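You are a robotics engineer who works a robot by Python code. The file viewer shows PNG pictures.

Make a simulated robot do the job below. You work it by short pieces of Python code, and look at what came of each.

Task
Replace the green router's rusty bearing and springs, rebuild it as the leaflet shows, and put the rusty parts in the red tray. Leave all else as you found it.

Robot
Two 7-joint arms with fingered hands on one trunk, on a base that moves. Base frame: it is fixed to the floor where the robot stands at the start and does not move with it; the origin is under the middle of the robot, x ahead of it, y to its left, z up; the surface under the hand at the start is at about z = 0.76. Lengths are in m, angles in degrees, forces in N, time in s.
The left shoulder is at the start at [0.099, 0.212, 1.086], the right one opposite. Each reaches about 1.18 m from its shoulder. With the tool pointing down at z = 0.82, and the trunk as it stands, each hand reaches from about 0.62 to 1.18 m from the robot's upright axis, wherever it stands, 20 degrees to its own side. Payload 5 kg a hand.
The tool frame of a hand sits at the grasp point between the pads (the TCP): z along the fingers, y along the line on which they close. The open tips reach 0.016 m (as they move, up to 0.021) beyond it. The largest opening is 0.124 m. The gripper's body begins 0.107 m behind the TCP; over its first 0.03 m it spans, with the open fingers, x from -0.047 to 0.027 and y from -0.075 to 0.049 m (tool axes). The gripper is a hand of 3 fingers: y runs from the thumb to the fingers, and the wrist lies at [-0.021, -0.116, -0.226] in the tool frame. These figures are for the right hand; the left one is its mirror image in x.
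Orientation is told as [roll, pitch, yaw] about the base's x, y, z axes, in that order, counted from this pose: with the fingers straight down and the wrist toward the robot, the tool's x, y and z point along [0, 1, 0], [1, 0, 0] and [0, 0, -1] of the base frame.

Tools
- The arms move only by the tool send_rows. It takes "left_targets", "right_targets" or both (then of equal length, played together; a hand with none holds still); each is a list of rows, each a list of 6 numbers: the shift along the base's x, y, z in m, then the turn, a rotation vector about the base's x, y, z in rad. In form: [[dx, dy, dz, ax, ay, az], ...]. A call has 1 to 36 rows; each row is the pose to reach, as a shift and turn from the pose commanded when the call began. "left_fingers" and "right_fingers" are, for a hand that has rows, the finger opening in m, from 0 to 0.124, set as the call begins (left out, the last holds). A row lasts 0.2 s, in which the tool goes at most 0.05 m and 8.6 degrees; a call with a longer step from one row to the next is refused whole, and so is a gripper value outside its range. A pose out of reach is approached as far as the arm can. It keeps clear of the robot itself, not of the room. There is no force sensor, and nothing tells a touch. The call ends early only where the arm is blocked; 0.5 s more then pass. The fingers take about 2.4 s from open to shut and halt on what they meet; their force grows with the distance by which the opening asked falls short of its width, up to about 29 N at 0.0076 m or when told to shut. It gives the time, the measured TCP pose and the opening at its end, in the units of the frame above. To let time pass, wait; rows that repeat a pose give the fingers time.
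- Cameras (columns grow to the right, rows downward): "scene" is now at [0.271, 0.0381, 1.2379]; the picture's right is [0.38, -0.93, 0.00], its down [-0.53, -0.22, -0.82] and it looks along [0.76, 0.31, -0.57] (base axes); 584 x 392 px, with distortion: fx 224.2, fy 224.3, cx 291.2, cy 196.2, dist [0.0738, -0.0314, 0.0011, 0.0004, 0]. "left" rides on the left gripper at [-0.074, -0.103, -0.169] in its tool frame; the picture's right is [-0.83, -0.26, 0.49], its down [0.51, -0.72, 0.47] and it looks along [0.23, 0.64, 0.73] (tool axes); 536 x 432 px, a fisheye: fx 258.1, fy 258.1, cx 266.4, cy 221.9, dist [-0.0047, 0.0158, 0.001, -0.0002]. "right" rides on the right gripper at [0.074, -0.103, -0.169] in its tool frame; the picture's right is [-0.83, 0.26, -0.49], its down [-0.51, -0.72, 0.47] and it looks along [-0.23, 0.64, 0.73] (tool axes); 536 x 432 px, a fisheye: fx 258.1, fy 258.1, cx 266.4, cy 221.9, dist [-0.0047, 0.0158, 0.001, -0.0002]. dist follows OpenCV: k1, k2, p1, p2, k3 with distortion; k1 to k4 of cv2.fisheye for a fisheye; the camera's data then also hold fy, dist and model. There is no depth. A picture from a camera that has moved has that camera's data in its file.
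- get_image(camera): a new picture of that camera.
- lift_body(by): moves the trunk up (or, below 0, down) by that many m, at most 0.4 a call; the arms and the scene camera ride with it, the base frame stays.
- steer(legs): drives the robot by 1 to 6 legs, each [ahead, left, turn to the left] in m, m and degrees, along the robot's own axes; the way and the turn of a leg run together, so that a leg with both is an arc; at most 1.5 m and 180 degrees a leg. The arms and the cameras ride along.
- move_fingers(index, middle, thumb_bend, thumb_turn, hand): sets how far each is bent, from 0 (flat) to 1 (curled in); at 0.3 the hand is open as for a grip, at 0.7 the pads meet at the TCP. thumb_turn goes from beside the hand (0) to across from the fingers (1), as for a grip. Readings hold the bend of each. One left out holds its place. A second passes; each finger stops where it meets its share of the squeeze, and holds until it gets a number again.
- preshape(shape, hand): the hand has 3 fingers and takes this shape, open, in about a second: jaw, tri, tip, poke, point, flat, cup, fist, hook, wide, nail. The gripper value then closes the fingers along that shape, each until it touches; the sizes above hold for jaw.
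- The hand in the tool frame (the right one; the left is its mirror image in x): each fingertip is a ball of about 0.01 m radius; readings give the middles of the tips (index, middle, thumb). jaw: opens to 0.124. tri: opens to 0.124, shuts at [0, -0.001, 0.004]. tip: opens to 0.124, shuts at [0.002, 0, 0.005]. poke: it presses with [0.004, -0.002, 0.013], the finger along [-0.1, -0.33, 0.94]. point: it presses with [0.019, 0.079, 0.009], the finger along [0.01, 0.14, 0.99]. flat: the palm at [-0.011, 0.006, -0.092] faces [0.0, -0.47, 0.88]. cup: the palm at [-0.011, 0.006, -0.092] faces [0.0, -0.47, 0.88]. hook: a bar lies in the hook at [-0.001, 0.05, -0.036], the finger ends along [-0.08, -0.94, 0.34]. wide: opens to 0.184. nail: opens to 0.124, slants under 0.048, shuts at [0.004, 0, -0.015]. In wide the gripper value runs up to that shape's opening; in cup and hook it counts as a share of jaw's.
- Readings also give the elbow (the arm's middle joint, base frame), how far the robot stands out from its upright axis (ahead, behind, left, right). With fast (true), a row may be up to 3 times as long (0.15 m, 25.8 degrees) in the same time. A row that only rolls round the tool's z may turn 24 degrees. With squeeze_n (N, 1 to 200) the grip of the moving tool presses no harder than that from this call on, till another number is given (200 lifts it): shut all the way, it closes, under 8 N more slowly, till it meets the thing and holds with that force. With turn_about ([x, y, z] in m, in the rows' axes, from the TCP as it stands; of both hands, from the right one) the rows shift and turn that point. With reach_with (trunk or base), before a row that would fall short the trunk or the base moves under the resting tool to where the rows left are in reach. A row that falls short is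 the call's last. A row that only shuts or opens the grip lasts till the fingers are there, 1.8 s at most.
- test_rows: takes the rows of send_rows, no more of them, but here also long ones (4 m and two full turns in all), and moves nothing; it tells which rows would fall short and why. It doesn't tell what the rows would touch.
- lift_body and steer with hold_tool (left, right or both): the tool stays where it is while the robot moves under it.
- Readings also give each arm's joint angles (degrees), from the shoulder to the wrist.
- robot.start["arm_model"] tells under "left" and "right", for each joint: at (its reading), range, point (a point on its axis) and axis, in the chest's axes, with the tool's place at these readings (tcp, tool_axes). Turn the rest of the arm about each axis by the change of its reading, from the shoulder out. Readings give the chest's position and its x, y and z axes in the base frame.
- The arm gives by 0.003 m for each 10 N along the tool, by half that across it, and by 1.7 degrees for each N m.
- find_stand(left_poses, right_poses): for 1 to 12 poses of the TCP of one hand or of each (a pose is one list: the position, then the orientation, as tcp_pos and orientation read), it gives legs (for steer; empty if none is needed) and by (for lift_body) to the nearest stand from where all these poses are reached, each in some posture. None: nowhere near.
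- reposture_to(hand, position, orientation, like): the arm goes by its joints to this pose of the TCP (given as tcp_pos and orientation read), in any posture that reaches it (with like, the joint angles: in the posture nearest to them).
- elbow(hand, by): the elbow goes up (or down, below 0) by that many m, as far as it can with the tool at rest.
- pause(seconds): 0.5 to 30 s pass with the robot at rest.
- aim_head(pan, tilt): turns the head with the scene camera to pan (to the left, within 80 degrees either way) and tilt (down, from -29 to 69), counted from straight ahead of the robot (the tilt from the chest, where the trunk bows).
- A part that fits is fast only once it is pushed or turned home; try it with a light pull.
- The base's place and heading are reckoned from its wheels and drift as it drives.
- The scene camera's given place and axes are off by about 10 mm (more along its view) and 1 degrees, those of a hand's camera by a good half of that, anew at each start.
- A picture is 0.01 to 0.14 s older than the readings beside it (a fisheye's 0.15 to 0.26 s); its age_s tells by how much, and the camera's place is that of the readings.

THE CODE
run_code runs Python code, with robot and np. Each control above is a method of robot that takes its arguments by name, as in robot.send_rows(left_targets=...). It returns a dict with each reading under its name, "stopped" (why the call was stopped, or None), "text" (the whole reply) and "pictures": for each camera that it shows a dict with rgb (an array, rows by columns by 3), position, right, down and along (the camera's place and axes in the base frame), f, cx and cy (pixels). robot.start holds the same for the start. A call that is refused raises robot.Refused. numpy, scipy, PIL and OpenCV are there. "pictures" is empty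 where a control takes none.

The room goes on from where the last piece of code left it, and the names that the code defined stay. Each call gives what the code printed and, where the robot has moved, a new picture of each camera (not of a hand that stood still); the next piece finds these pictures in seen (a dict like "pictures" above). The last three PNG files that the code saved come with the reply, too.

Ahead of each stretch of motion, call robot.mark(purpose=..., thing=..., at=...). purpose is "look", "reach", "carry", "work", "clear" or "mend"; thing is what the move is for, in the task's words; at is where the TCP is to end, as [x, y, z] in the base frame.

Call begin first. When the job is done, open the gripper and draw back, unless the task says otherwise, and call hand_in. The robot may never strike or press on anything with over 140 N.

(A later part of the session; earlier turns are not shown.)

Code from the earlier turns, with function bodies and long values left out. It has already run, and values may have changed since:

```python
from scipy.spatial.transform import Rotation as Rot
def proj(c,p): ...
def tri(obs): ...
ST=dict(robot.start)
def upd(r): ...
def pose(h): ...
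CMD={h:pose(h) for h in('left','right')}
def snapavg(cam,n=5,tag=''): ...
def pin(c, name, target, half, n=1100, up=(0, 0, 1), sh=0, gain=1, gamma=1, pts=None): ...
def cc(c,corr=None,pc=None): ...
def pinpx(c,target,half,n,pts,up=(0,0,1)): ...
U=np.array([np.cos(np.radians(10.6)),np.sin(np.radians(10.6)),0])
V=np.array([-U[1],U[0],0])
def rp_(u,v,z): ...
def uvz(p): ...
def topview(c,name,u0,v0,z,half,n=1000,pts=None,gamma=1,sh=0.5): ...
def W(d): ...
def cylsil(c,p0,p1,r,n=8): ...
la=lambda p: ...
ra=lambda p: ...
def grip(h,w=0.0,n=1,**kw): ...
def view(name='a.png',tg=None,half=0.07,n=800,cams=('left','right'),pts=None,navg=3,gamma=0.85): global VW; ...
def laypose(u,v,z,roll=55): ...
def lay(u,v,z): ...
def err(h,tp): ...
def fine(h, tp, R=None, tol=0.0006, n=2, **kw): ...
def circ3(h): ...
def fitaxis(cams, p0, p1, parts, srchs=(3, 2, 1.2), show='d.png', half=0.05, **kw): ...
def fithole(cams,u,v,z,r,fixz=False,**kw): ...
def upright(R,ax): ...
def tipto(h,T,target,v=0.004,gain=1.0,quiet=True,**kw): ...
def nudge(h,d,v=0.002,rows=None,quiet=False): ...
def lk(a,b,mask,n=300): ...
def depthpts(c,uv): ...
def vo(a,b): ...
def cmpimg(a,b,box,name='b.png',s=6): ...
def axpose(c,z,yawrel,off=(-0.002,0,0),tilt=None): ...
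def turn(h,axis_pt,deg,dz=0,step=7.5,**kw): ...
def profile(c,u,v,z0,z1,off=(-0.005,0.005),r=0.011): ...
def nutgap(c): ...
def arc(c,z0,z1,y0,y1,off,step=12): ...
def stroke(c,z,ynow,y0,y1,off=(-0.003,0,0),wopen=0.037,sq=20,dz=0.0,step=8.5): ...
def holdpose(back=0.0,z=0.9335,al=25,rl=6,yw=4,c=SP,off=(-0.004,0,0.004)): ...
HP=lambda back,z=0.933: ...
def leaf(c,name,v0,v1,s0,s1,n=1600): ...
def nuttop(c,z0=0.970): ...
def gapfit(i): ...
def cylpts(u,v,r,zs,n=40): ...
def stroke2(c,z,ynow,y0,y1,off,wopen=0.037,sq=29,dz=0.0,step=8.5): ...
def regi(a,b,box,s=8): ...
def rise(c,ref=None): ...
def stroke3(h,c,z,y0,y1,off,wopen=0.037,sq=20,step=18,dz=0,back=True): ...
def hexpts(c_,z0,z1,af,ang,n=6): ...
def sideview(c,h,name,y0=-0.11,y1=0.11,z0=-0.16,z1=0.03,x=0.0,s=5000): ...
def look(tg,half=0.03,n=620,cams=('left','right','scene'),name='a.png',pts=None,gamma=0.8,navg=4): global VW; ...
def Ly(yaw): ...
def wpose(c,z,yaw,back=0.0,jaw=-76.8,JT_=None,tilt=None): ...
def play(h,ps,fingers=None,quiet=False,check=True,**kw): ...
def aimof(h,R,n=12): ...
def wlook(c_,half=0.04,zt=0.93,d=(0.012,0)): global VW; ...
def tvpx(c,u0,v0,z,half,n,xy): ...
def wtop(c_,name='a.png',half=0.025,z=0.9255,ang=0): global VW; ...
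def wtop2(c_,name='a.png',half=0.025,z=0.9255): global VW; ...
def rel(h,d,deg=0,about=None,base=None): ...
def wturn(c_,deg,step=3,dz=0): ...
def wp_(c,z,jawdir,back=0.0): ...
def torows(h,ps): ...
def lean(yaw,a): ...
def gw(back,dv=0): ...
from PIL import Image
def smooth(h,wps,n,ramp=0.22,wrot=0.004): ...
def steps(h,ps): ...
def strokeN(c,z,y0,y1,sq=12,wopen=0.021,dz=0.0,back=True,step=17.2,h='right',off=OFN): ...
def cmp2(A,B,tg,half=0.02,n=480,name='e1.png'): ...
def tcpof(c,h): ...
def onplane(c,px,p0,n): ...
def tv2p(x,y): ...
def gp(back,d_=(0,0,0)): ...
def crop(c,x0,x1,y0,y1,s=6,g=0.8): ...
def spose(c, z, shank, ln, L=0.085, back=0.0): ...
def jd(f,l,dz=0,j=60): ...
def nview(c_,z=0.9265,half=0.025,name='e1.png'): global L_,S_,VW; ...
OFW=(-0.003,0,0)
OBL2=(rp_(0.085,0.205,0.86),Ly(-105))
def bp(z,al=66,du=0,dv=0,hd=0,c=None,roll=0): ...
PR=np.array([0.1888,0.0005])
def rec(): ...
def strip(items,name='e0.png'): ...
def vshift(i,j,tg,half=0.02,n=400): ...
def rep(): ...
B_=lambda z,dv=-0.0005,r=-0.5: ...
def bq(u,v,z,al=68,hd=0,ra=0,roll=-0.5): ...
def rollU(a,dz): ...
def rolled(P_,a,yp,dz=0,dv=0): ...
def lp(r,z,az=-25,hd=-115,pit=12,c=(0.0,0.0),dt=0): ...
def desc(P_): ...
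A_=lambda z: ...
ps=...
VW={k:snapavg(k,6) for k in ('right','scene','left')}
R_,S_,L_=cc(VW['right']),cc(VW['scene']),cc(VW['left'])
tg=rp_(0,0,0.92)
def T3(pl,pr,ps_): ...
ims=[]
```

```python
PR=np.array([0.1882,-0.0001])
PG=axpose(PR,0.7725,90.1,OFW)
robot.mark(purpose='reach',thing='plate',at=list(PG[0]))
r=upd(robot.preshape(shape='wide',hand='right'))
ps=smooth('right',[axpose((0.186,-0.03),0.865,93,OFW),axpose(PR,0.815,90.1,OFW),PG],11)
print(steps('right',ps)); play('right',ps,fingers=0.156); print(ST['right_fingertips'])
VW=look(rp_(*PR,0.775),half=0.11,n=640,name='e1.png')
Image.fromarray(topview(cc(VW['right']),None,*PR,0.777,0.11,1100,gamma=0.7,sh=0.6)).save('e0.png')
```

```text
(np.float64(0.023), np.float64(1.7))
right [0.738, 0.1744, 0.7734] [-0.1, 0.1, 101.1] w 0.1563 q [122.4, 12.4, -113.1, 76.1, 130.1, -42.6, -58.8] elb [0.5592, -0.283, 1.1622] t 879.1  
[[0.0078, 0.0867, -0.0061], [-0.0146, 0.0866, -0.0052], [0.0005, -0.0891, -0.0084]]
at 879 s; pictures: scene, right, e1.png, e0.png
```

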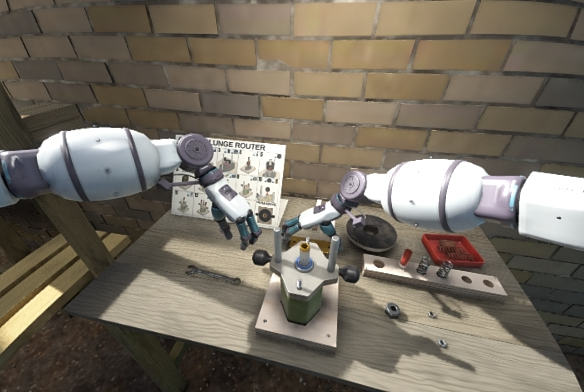

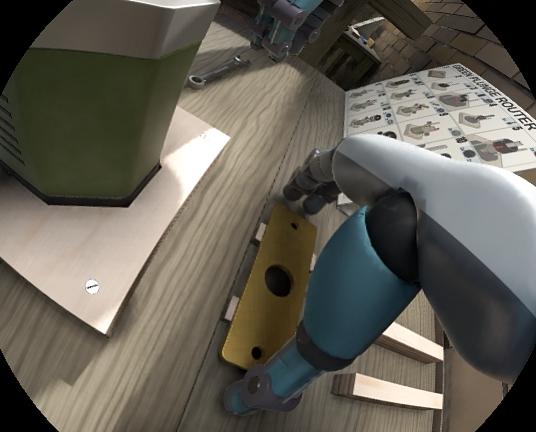

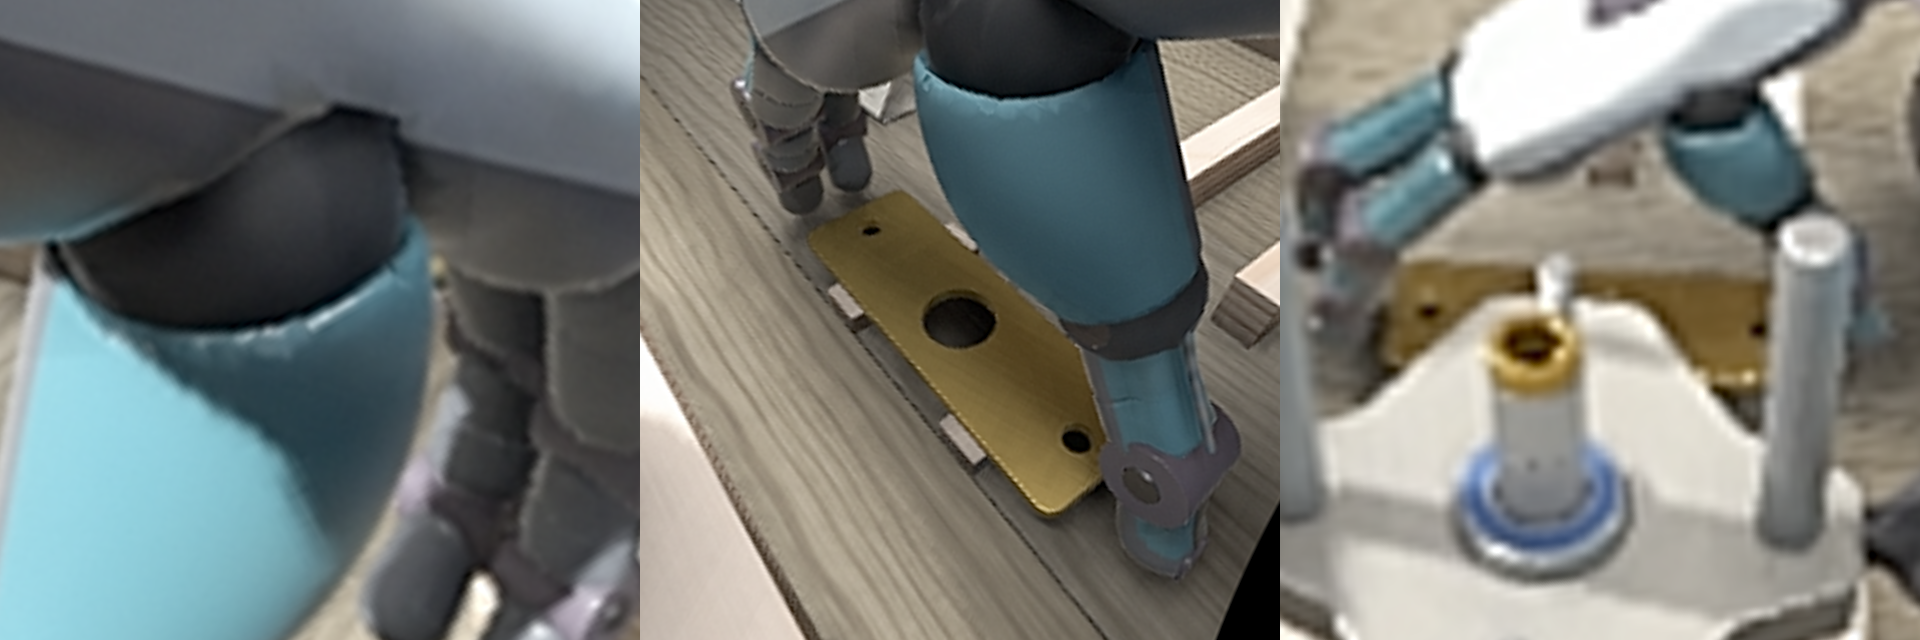

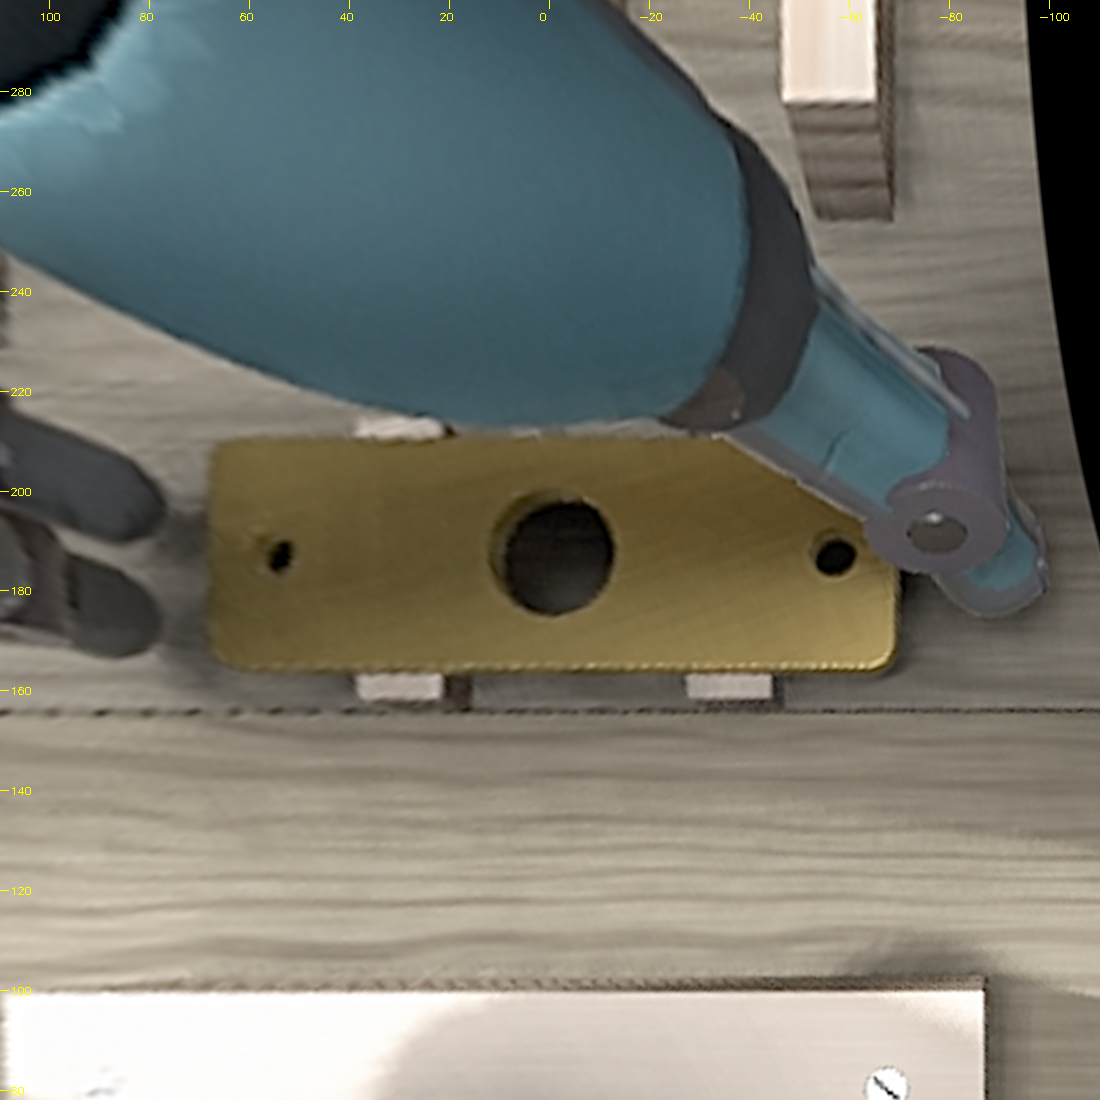

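```python
TL=Rot.from_euler('x',-1.0,degrees=True).as_matrix()
def ppose(c,z,yaw): return axpose(c,z,yaw,OFW,TL)
PG=ppose((0.1878,0.0),0.7708,90.0)
robot.mark(purpose='reach',thing='plate',at=list(PG[0]))
play('right',[PG],quiet=True)
grip('right',0.0,squeeze_n=15,n=3)
c0=snapavg('right',3)
robot.mark(purpose='carry',thing='plate',at=list(ppose(PR,0.80,90)[0]))
play('right',smooth('right',[ppose((0.1878,0.0),0.80,90.0)],4)); print(ST['right_fingertips'])
c1=snapavg('right',3)
k=cc(c0); k1=dict(k); k1['rgb']=c1['rgb']
Image.fromarray(np.hstack([pin(x,None,rp_(*PR,0.775),0.11,950,sh=0.6,gamma=0.7) for x in (k,k1)])).save('e0.png')
```

```text
right [0.7374, 0.1742, 0.7724] [0.1, -1.1, 100.6] w 0.1379 q [121.7, 12.9, -112.4, 76.0, 130.5, -42.4, -59.3] elb [0.5593, -0.2853, 1.1567] t 881.3  
[[0.0088, 0.0785, 0.0001], [-0.0147, 0.0777, 0.0023], [0.0009, -0.0784, -0.0025]] give [-1.2 -0.3  1.6]
right [0.7394, 0.1748, 0.8002] [0.0, -0.9, 100.6] w 0.1372 q [124.6, 13.3, -112.2, 77.4, 131.3, -43.4, -57.8] elb [0.5555, -0.2889, 1.1745] t 882.6  
[[0.0088, 0.0785, 0.0001], [-0.0147, 0.0777, 0.0023], [0.0009, -0.0784, -0.0025]]
at 883 s; pictures: scene, right, e0.png
```

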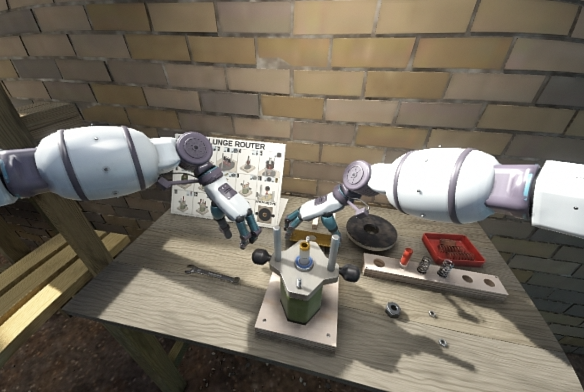

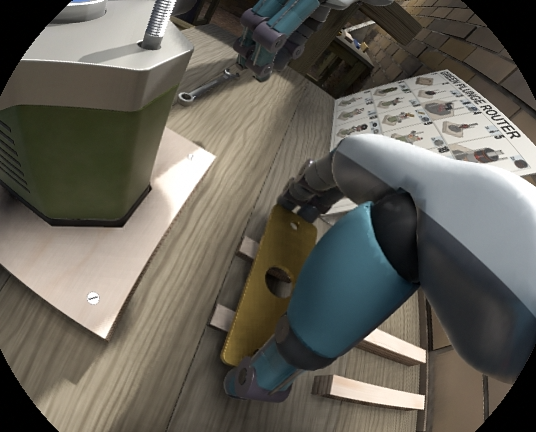

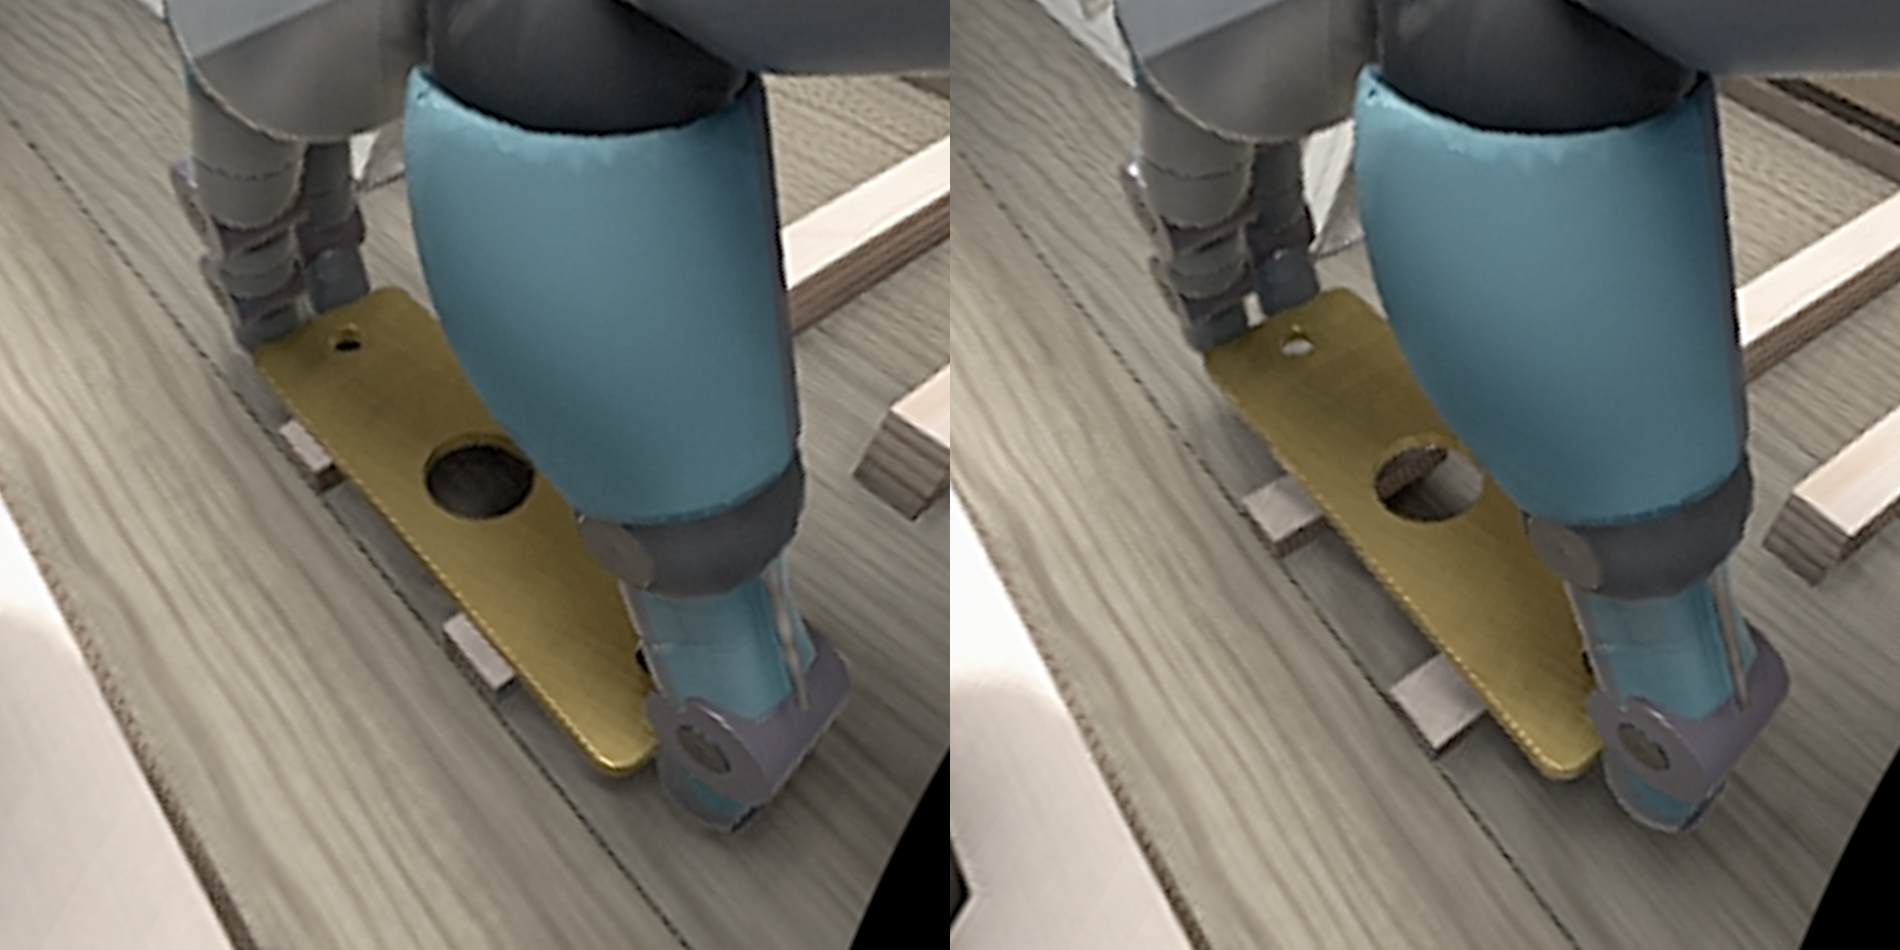

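```python
PC=np.array([-0.0003,0.001]); PY=180.5
HPL=ppose(PC,0.9785,PY)
robot.mark(purpose='carry',thing='plate',at=list(HPL[0]))
ps=smooth('right',[ppose((0.185,0.0),0.87,100),ppose((0.16,0.0),0.975,132),ppose((0.09,0.0),1.028,164),ppose((0.012,0.001),1.015,179.5),ppose(PC,0.992,PY),HPL],18,ramp=0.2,wrot=0.002)
print(steps('right',ps))
play('right',ps); print(ST['right_fingertips'])
VW={k:snapavg(k,3) for k in ('right','scene','left')}
R_,S_,L_=cc(VW['right']),cc(VW['scene']),cc(VW['left'])
Image.fromarray(np.hstack([pin(c,None,rp_(*PC,0.965),0.085,660,sh=0.6,gamma=0.8) for c in (L_,R_,S_)])).save('e0.png')
Image.fromarray(np.hstack([topview(c,None,*PC,0.9795,0.08,950,gamma=0.8,sh=0.6) for c in (R_,S_)])).save('e1.png')
print(uvz(pose('right')[0]))
```

```text
(np.float64(0.028), np.float64(9.4))
Traceback (most recent call last):
  File "code291", line 6, in <module>
    play('right',ps); print(ST['right_fingertips'])
    ~~~~^^^^^^^^^^^^
  File "code129", line 8, in play
    r=_play(h,ps,fingers,quiet,**kw)
  File "code4", line 51, in play
    r=upd(robot.send_rows(**a,**kw))
          ~~~~~~~~~~~~~~~^^^^^^^^^^
Refused: row 10 steps farther than a row can; nothing moved
at 883 s; pictures: scene
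```

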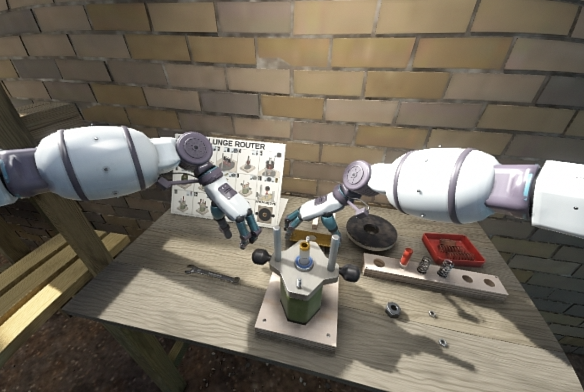

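```python
ps=smooth('right',[ppose((0.185,0.0),0.87,106),ppose((0.16,0.0),0.975,138),ppose((0.09,0.0),1.028,165),ppose((0.012,0.001),1.015,179.5),ppose(PC,0.992,PY),HPL],19,ramp=0.2,wrot=0.003)
print(steps('right',ps))
play('right',ps); print(ST['right_fingertips'])
VW={k:snapavg(k,3) for k in ('right','scene','left')}
R_,S_,L_=cc(VW['right']),cc(VW['scene']),cc(VW['left'])
Image.fromarray(np.hstack([pin(c,None,rp_(*PC,0.965),0.085,660,sh=0.6,gamma=0.8) for c in (L_,R_,S_)])).save('e0.png')
Image.fromarray(np.hstack([topview(c,None,*PC,0.9795,0.08,950,gamma=0.8,sh=0.6) for c in (R_,S_)])).save('e1.png')
print(uvz(pose('right')[0]))
```

```text
(np.float64(0.027), np.float64(7.5))
right [0.5578, 0.1396, 0.9802] [0.2, -1.2, -168.7] w 0.1231 q [128.0, 8.1, -93.1, 88.4, 132.1, -101.4, -108.1] elb [0.5603, -0.2442, 1.2159] t 886.8  
[[0.0073, 0.06, 0.0068], [-0.0151, 0.0655, 0.0048], [0.0009, -0.0617, 0.0038]]
[ 0.0006 -0.001   0.9802]
at 891 s; pictures: scene, right, e0.png, e1.png
```

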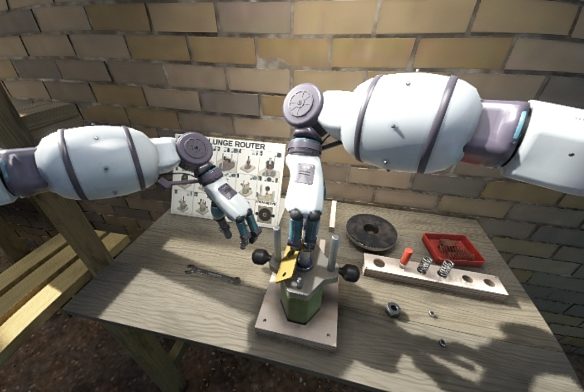

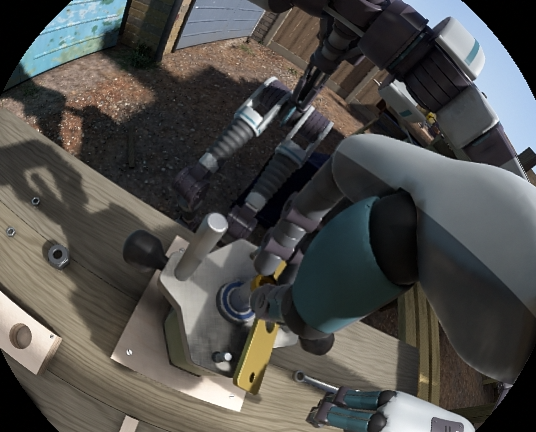

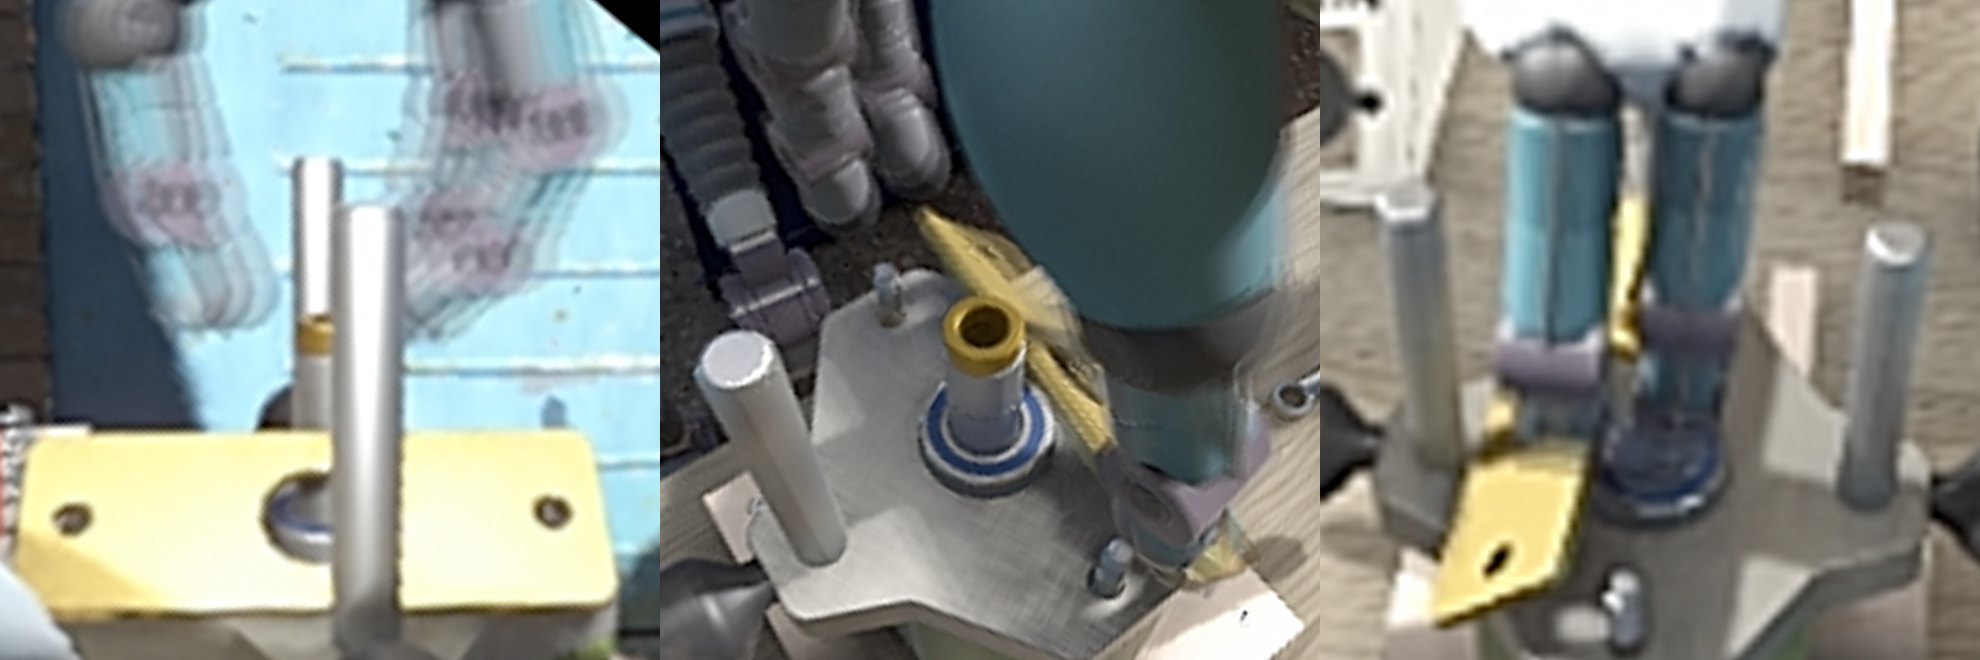

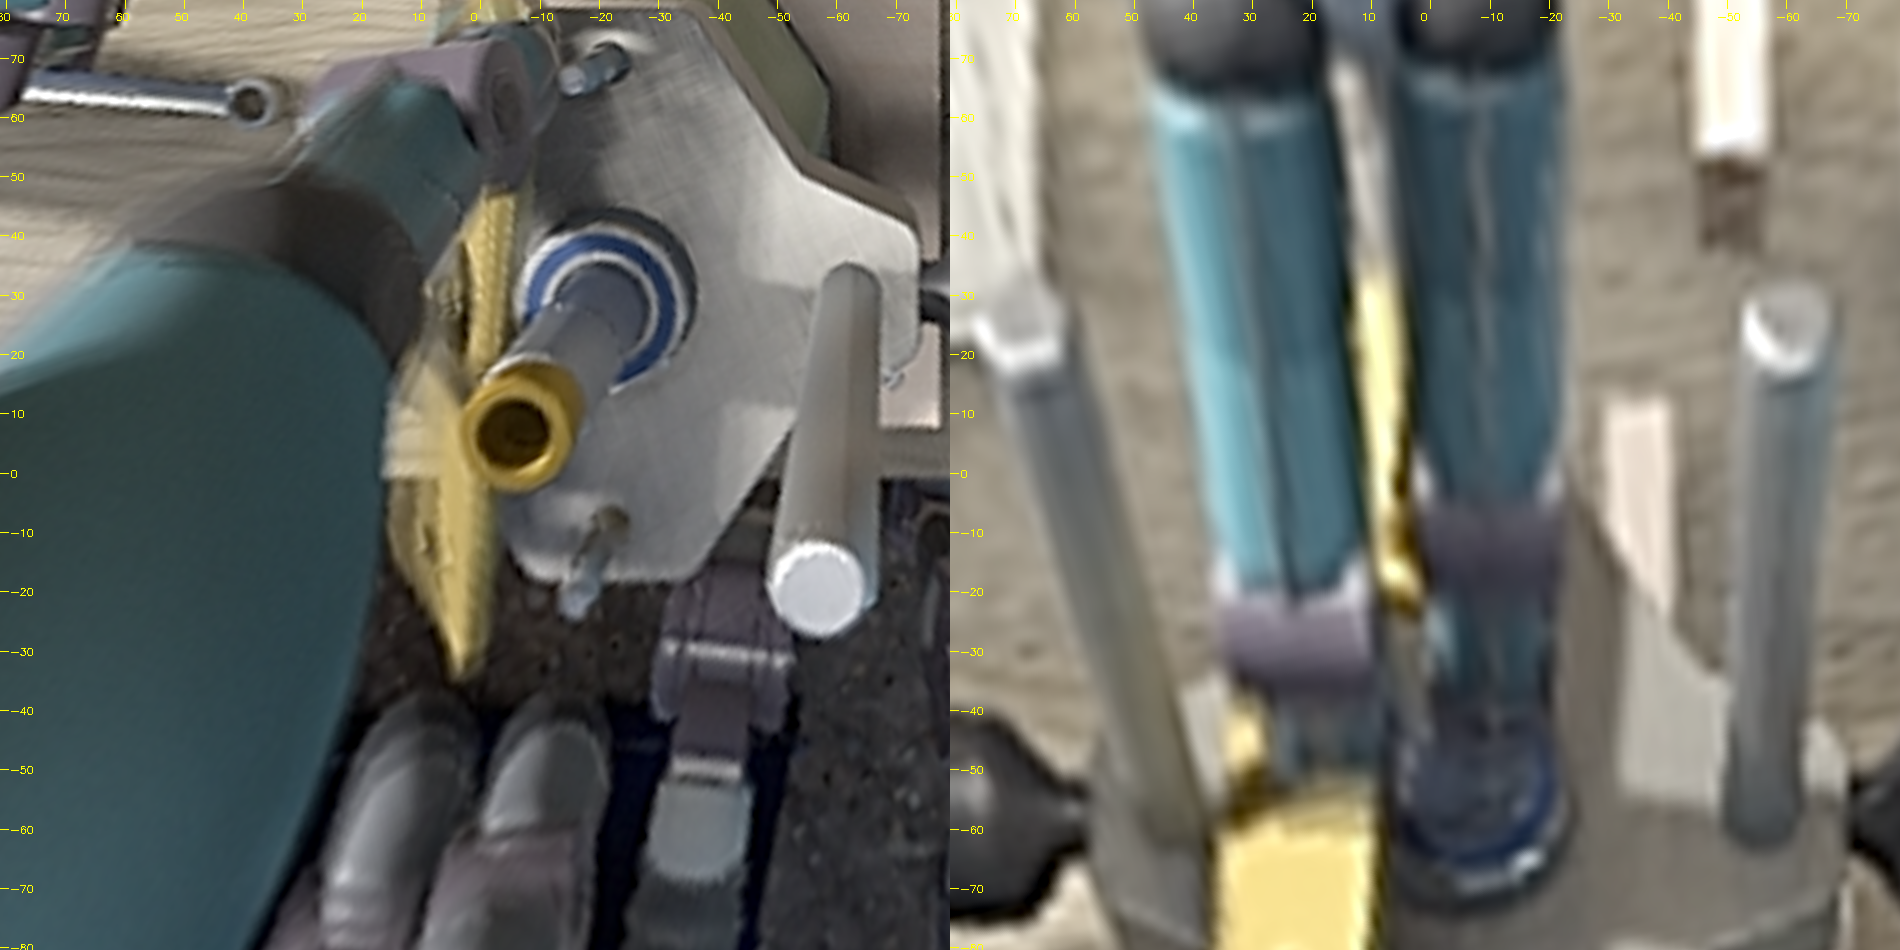

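```python
VW={k:snapavg(k,6) for k in ('right','scene','left')}
R_,S_,L_=cc(VW['right']),cc(VW['scene']),cc(VW['left'])
Image.fromarray(np.hstack([pin(c,None,rp_(0,0.015,0.94),0.095,660,sh=0.6,gamma=0.8) for c in (L_,R_,S_)])).save('e0.png')
Image.fromarray(np.hstack([pin(c,None,rp_(0,0.02,0.925),0.09,950,sh=0.6,gamma=0.8) for c in (L_,R_)])).save('e1.png')
print(VW['right']['st']['right_fingertips'], VW['right']['st']['right_gripper_width'])
```

```text
[[0.0073, 0.06, 0.0068], [-0.0151, 0.0655, 0.0048], [0.0009, -0.0617, 0.0038]] 0.1231
at 891 s; pictures: e0.png, e1.png
```

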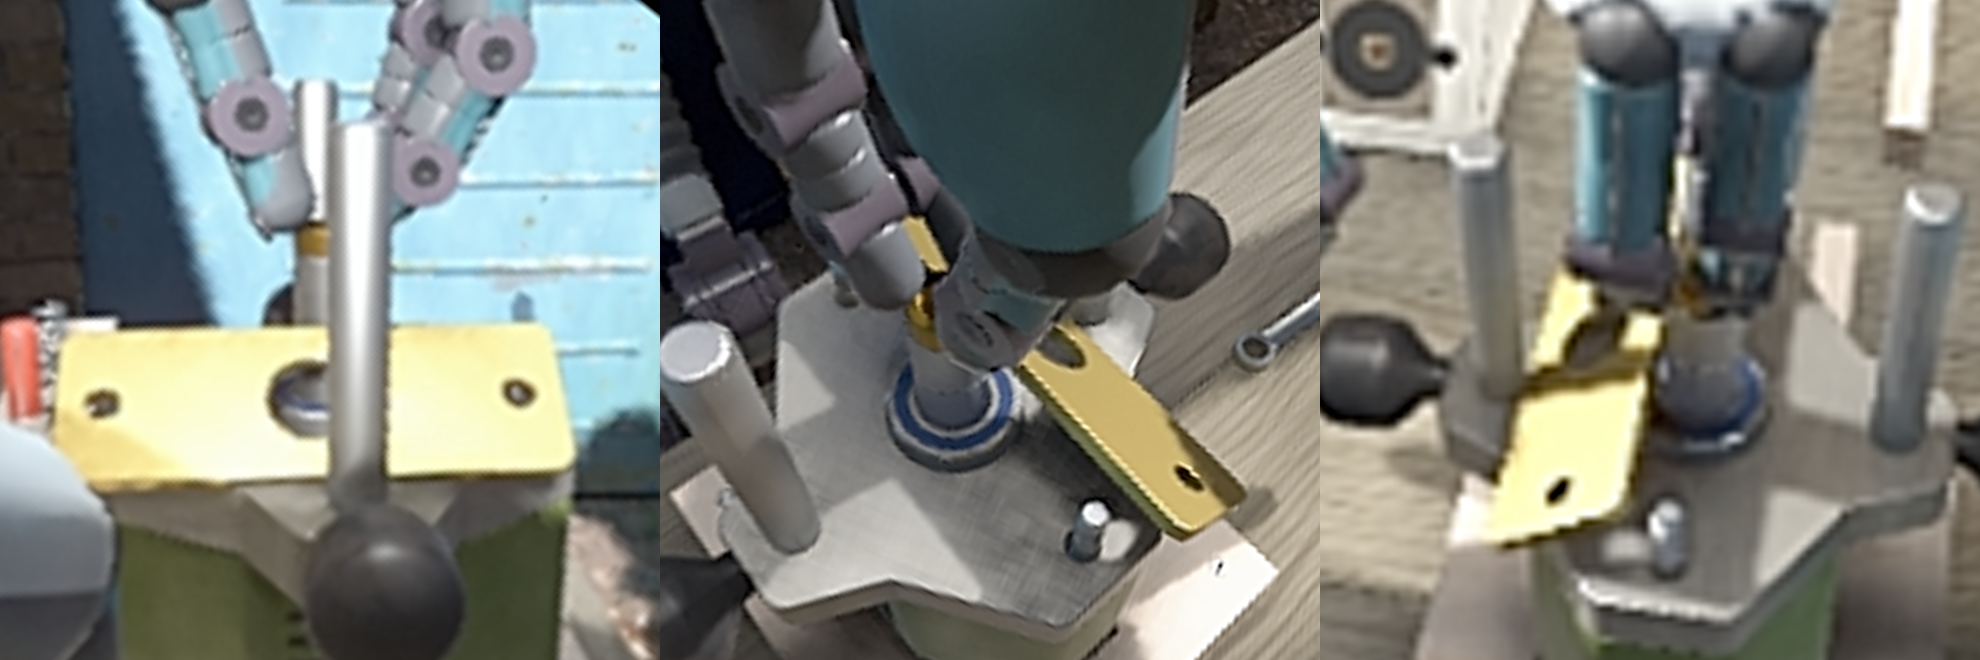

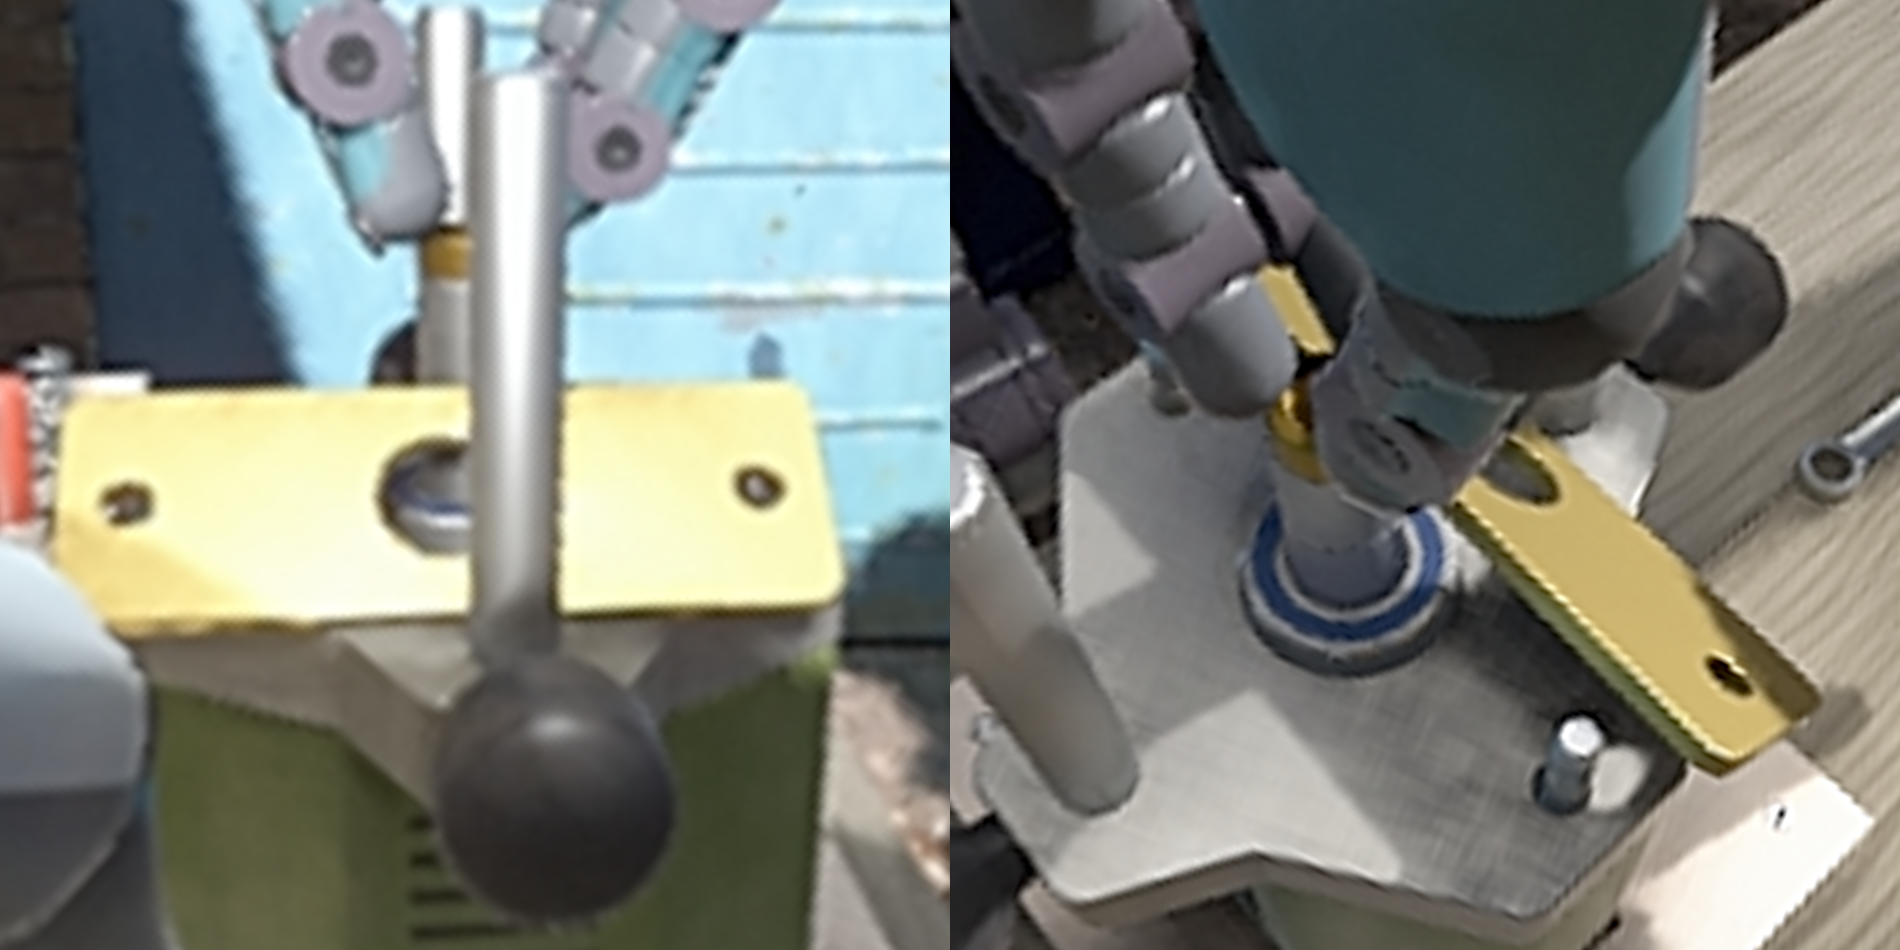

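```python
OBR3=axpose((0.10,-0.20),0.90,90,off=(0,0,0))
robot.mark(purpose='mend',thing='plate',at=list(OBR3[0]))
grip('right',0.05,quiet=True)
ps=smooth('right',[ppose(PC,1.01,PY),ppose((0.015,-0.02),1.04,170),ppose((0.08,-0.14),1.0,118),OBR3],19,ramp=0.18,wrot=0.003)
print(steps('right',ps)); play('right',ps)
VW={k:snapavg(k,6) for k in ('right','scene','left')}
R_,S_,L_=cc(VW['right']),cc(VW['scene']),cc(VW['left'])
tg=rp_(0,0.03,0.925)
Image.fromarray(np.hstack([pin(c,None,tg,0.09,950,sh=0.6,gamma=0.9) for c in (L_,S_)])).save('e0.png')
Image.fromarray(pin(R_,None,tg,0.09,950,sh=0.6,gamma=0.9)).save('e1.png')
```

```text
[[0.0091, 0.0348, 0.0051], [-0.016, 0.0353, 0.0049], [-0.0003, -0.0359, 0.0035]] give [0.5 1.  1.1]
(np.float64(0.024), np.float64(7.1))
right [0.6923, -0.0368, 0.9006] [0.3, -0.1, 100.7] w 0.0497 q [131.2, 39.5, -108.2, 98.5, 127.1, -52.8, -57.5] elb [0.4711, -0.4913, 1.2237] t 896.2
at 896 s; pictures: scene, right, e0.png, e1.png
```

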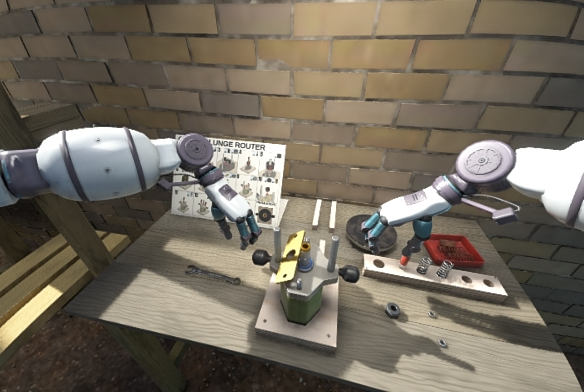

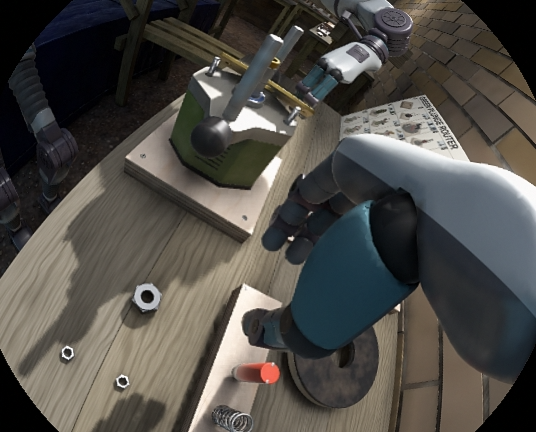

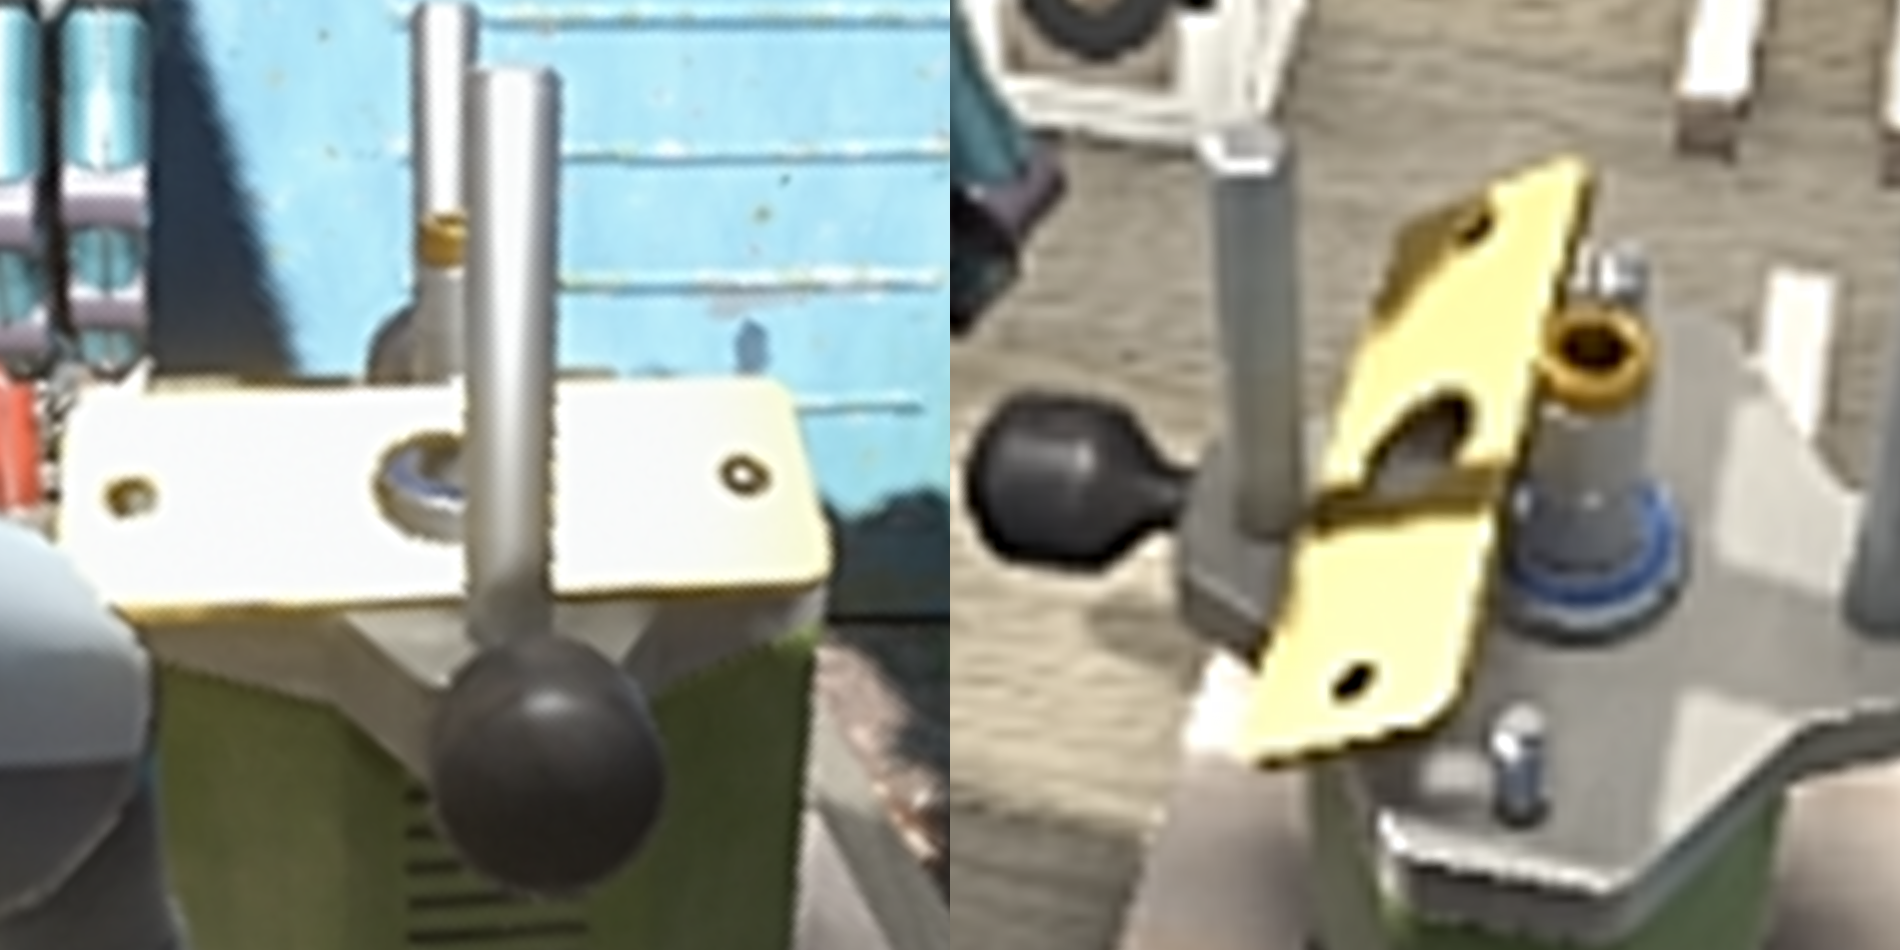

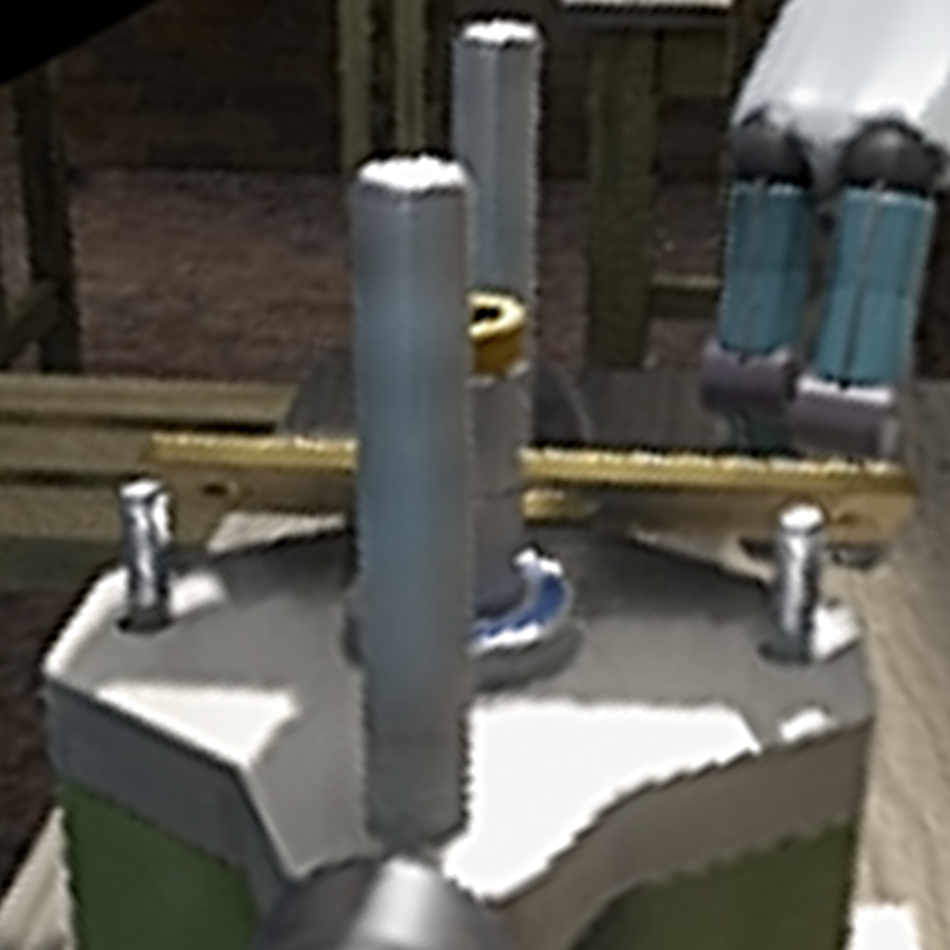

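```python
from scipy.optimize import least_squares
feats=[((0.058,0,0),(131,497),(520,224)),((-0.058,0,0),(745,474),(402,680)),((0.0705,-0.0232,0),(68,390),(637,150)),((-0.0705,-0.0232,0),(792,376),(512,703)),((-0.0705,0.0232,0),(838,578),(285,762)),((0.0705,0.0232,0),None,(445,232))]
for m,a,b in feats:
    if a: P_,res=tri([(L_,pinpx(L_,tg,0.09,950,[a])[0]),(S_,pinpx(S_,tg,0.09,950,[b])[0])]); print(m,uvz(P_).round(4),res)
BM=np.c_[U,V,[0,0,1]]
def plX(x,m): return rp_(*x[:3])+(BM@Rot.from_euler('xyz',x[3:6],degrees=True).as_matrix()@np.array(m,float).T).T
def f(x):
    r=[]
    for m,a,b in feats:
        for c,q in ((L_,a),(S_,b)):
            if q: r+=list(proj(c,plX(x,m))-pinpx(c,tg,0.09,950,[q])[0])
    return r
s=least_squares(f,[0,0.03,0.925,-40,0,0],x_scale=[.001]*3+[1]*3); XP=s.x; print(XP.round(4),np.round(s.fun,1))
crn=[(a*0.0705,b*0.0232,c) for a in(-1,1) for b in(-1,1) for c in (0,-0.006)]
print(np.array([uvz(p) for p in plX(XP,crn)]).round(4))
Image.fromarray(np.hstack([pin(c,None,tg,0.09,660,sh=0.6,gamma=0.9,pts=plX(XP,crn)) for c in (L_,R_,S_)])).save('e0.png')
```

```text
(0.058, 0, 0) [0.0649 0.0344 0.9257] [[-1.2, 0.1], [-0.2, 0.5]]
(-0.058, 0, 0) [-0.0506  0.0333  0.925 ] [[-0.9, 0.1], [-0.3, 0.4]]
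(0.0705, -0.0232, 0) [0.0774 0.0127 0.9395] [[-0.8, 0.1], [-0.1, 0.4]]
(-0.0705, -0.0232, 0) [-0.0632  0.0121  0.9387] [[-2.4, 0.2], [-0.8, 1.4]]
(-0.0705, 0.0232, 0) [-0.0635  0.0526  0.9115] [[-1.2, 0.2], [-0.5, 0.6]]
[  0.0065   0.0331   0.925  -35.7321  -0.1858   0.0662] [-0.8 -0.2  0.3  0.9 -0.3 -0.3 -0.3  0.9  0.   0.6 -0.8  0.6 -1.1  0.2 -2.   1.7 -1.1 -0.  -0.2  1.   0.1 -0.5]
[[-0.064   0.0142  0.9383]
 [-0.064   0.0107  0.9334]
 [-0.064   0.0518  0.9112]
 [-0.064   0.0483  0.9063]
 [ 0.077   0.0143  0.9388]
 [ 0.077   0.0108  0.9339]
 [ 0.077   0.052   0.9117]
 [ 0.077   0.0485  0.9068]]
at 896 s; pictures: e0.png
```

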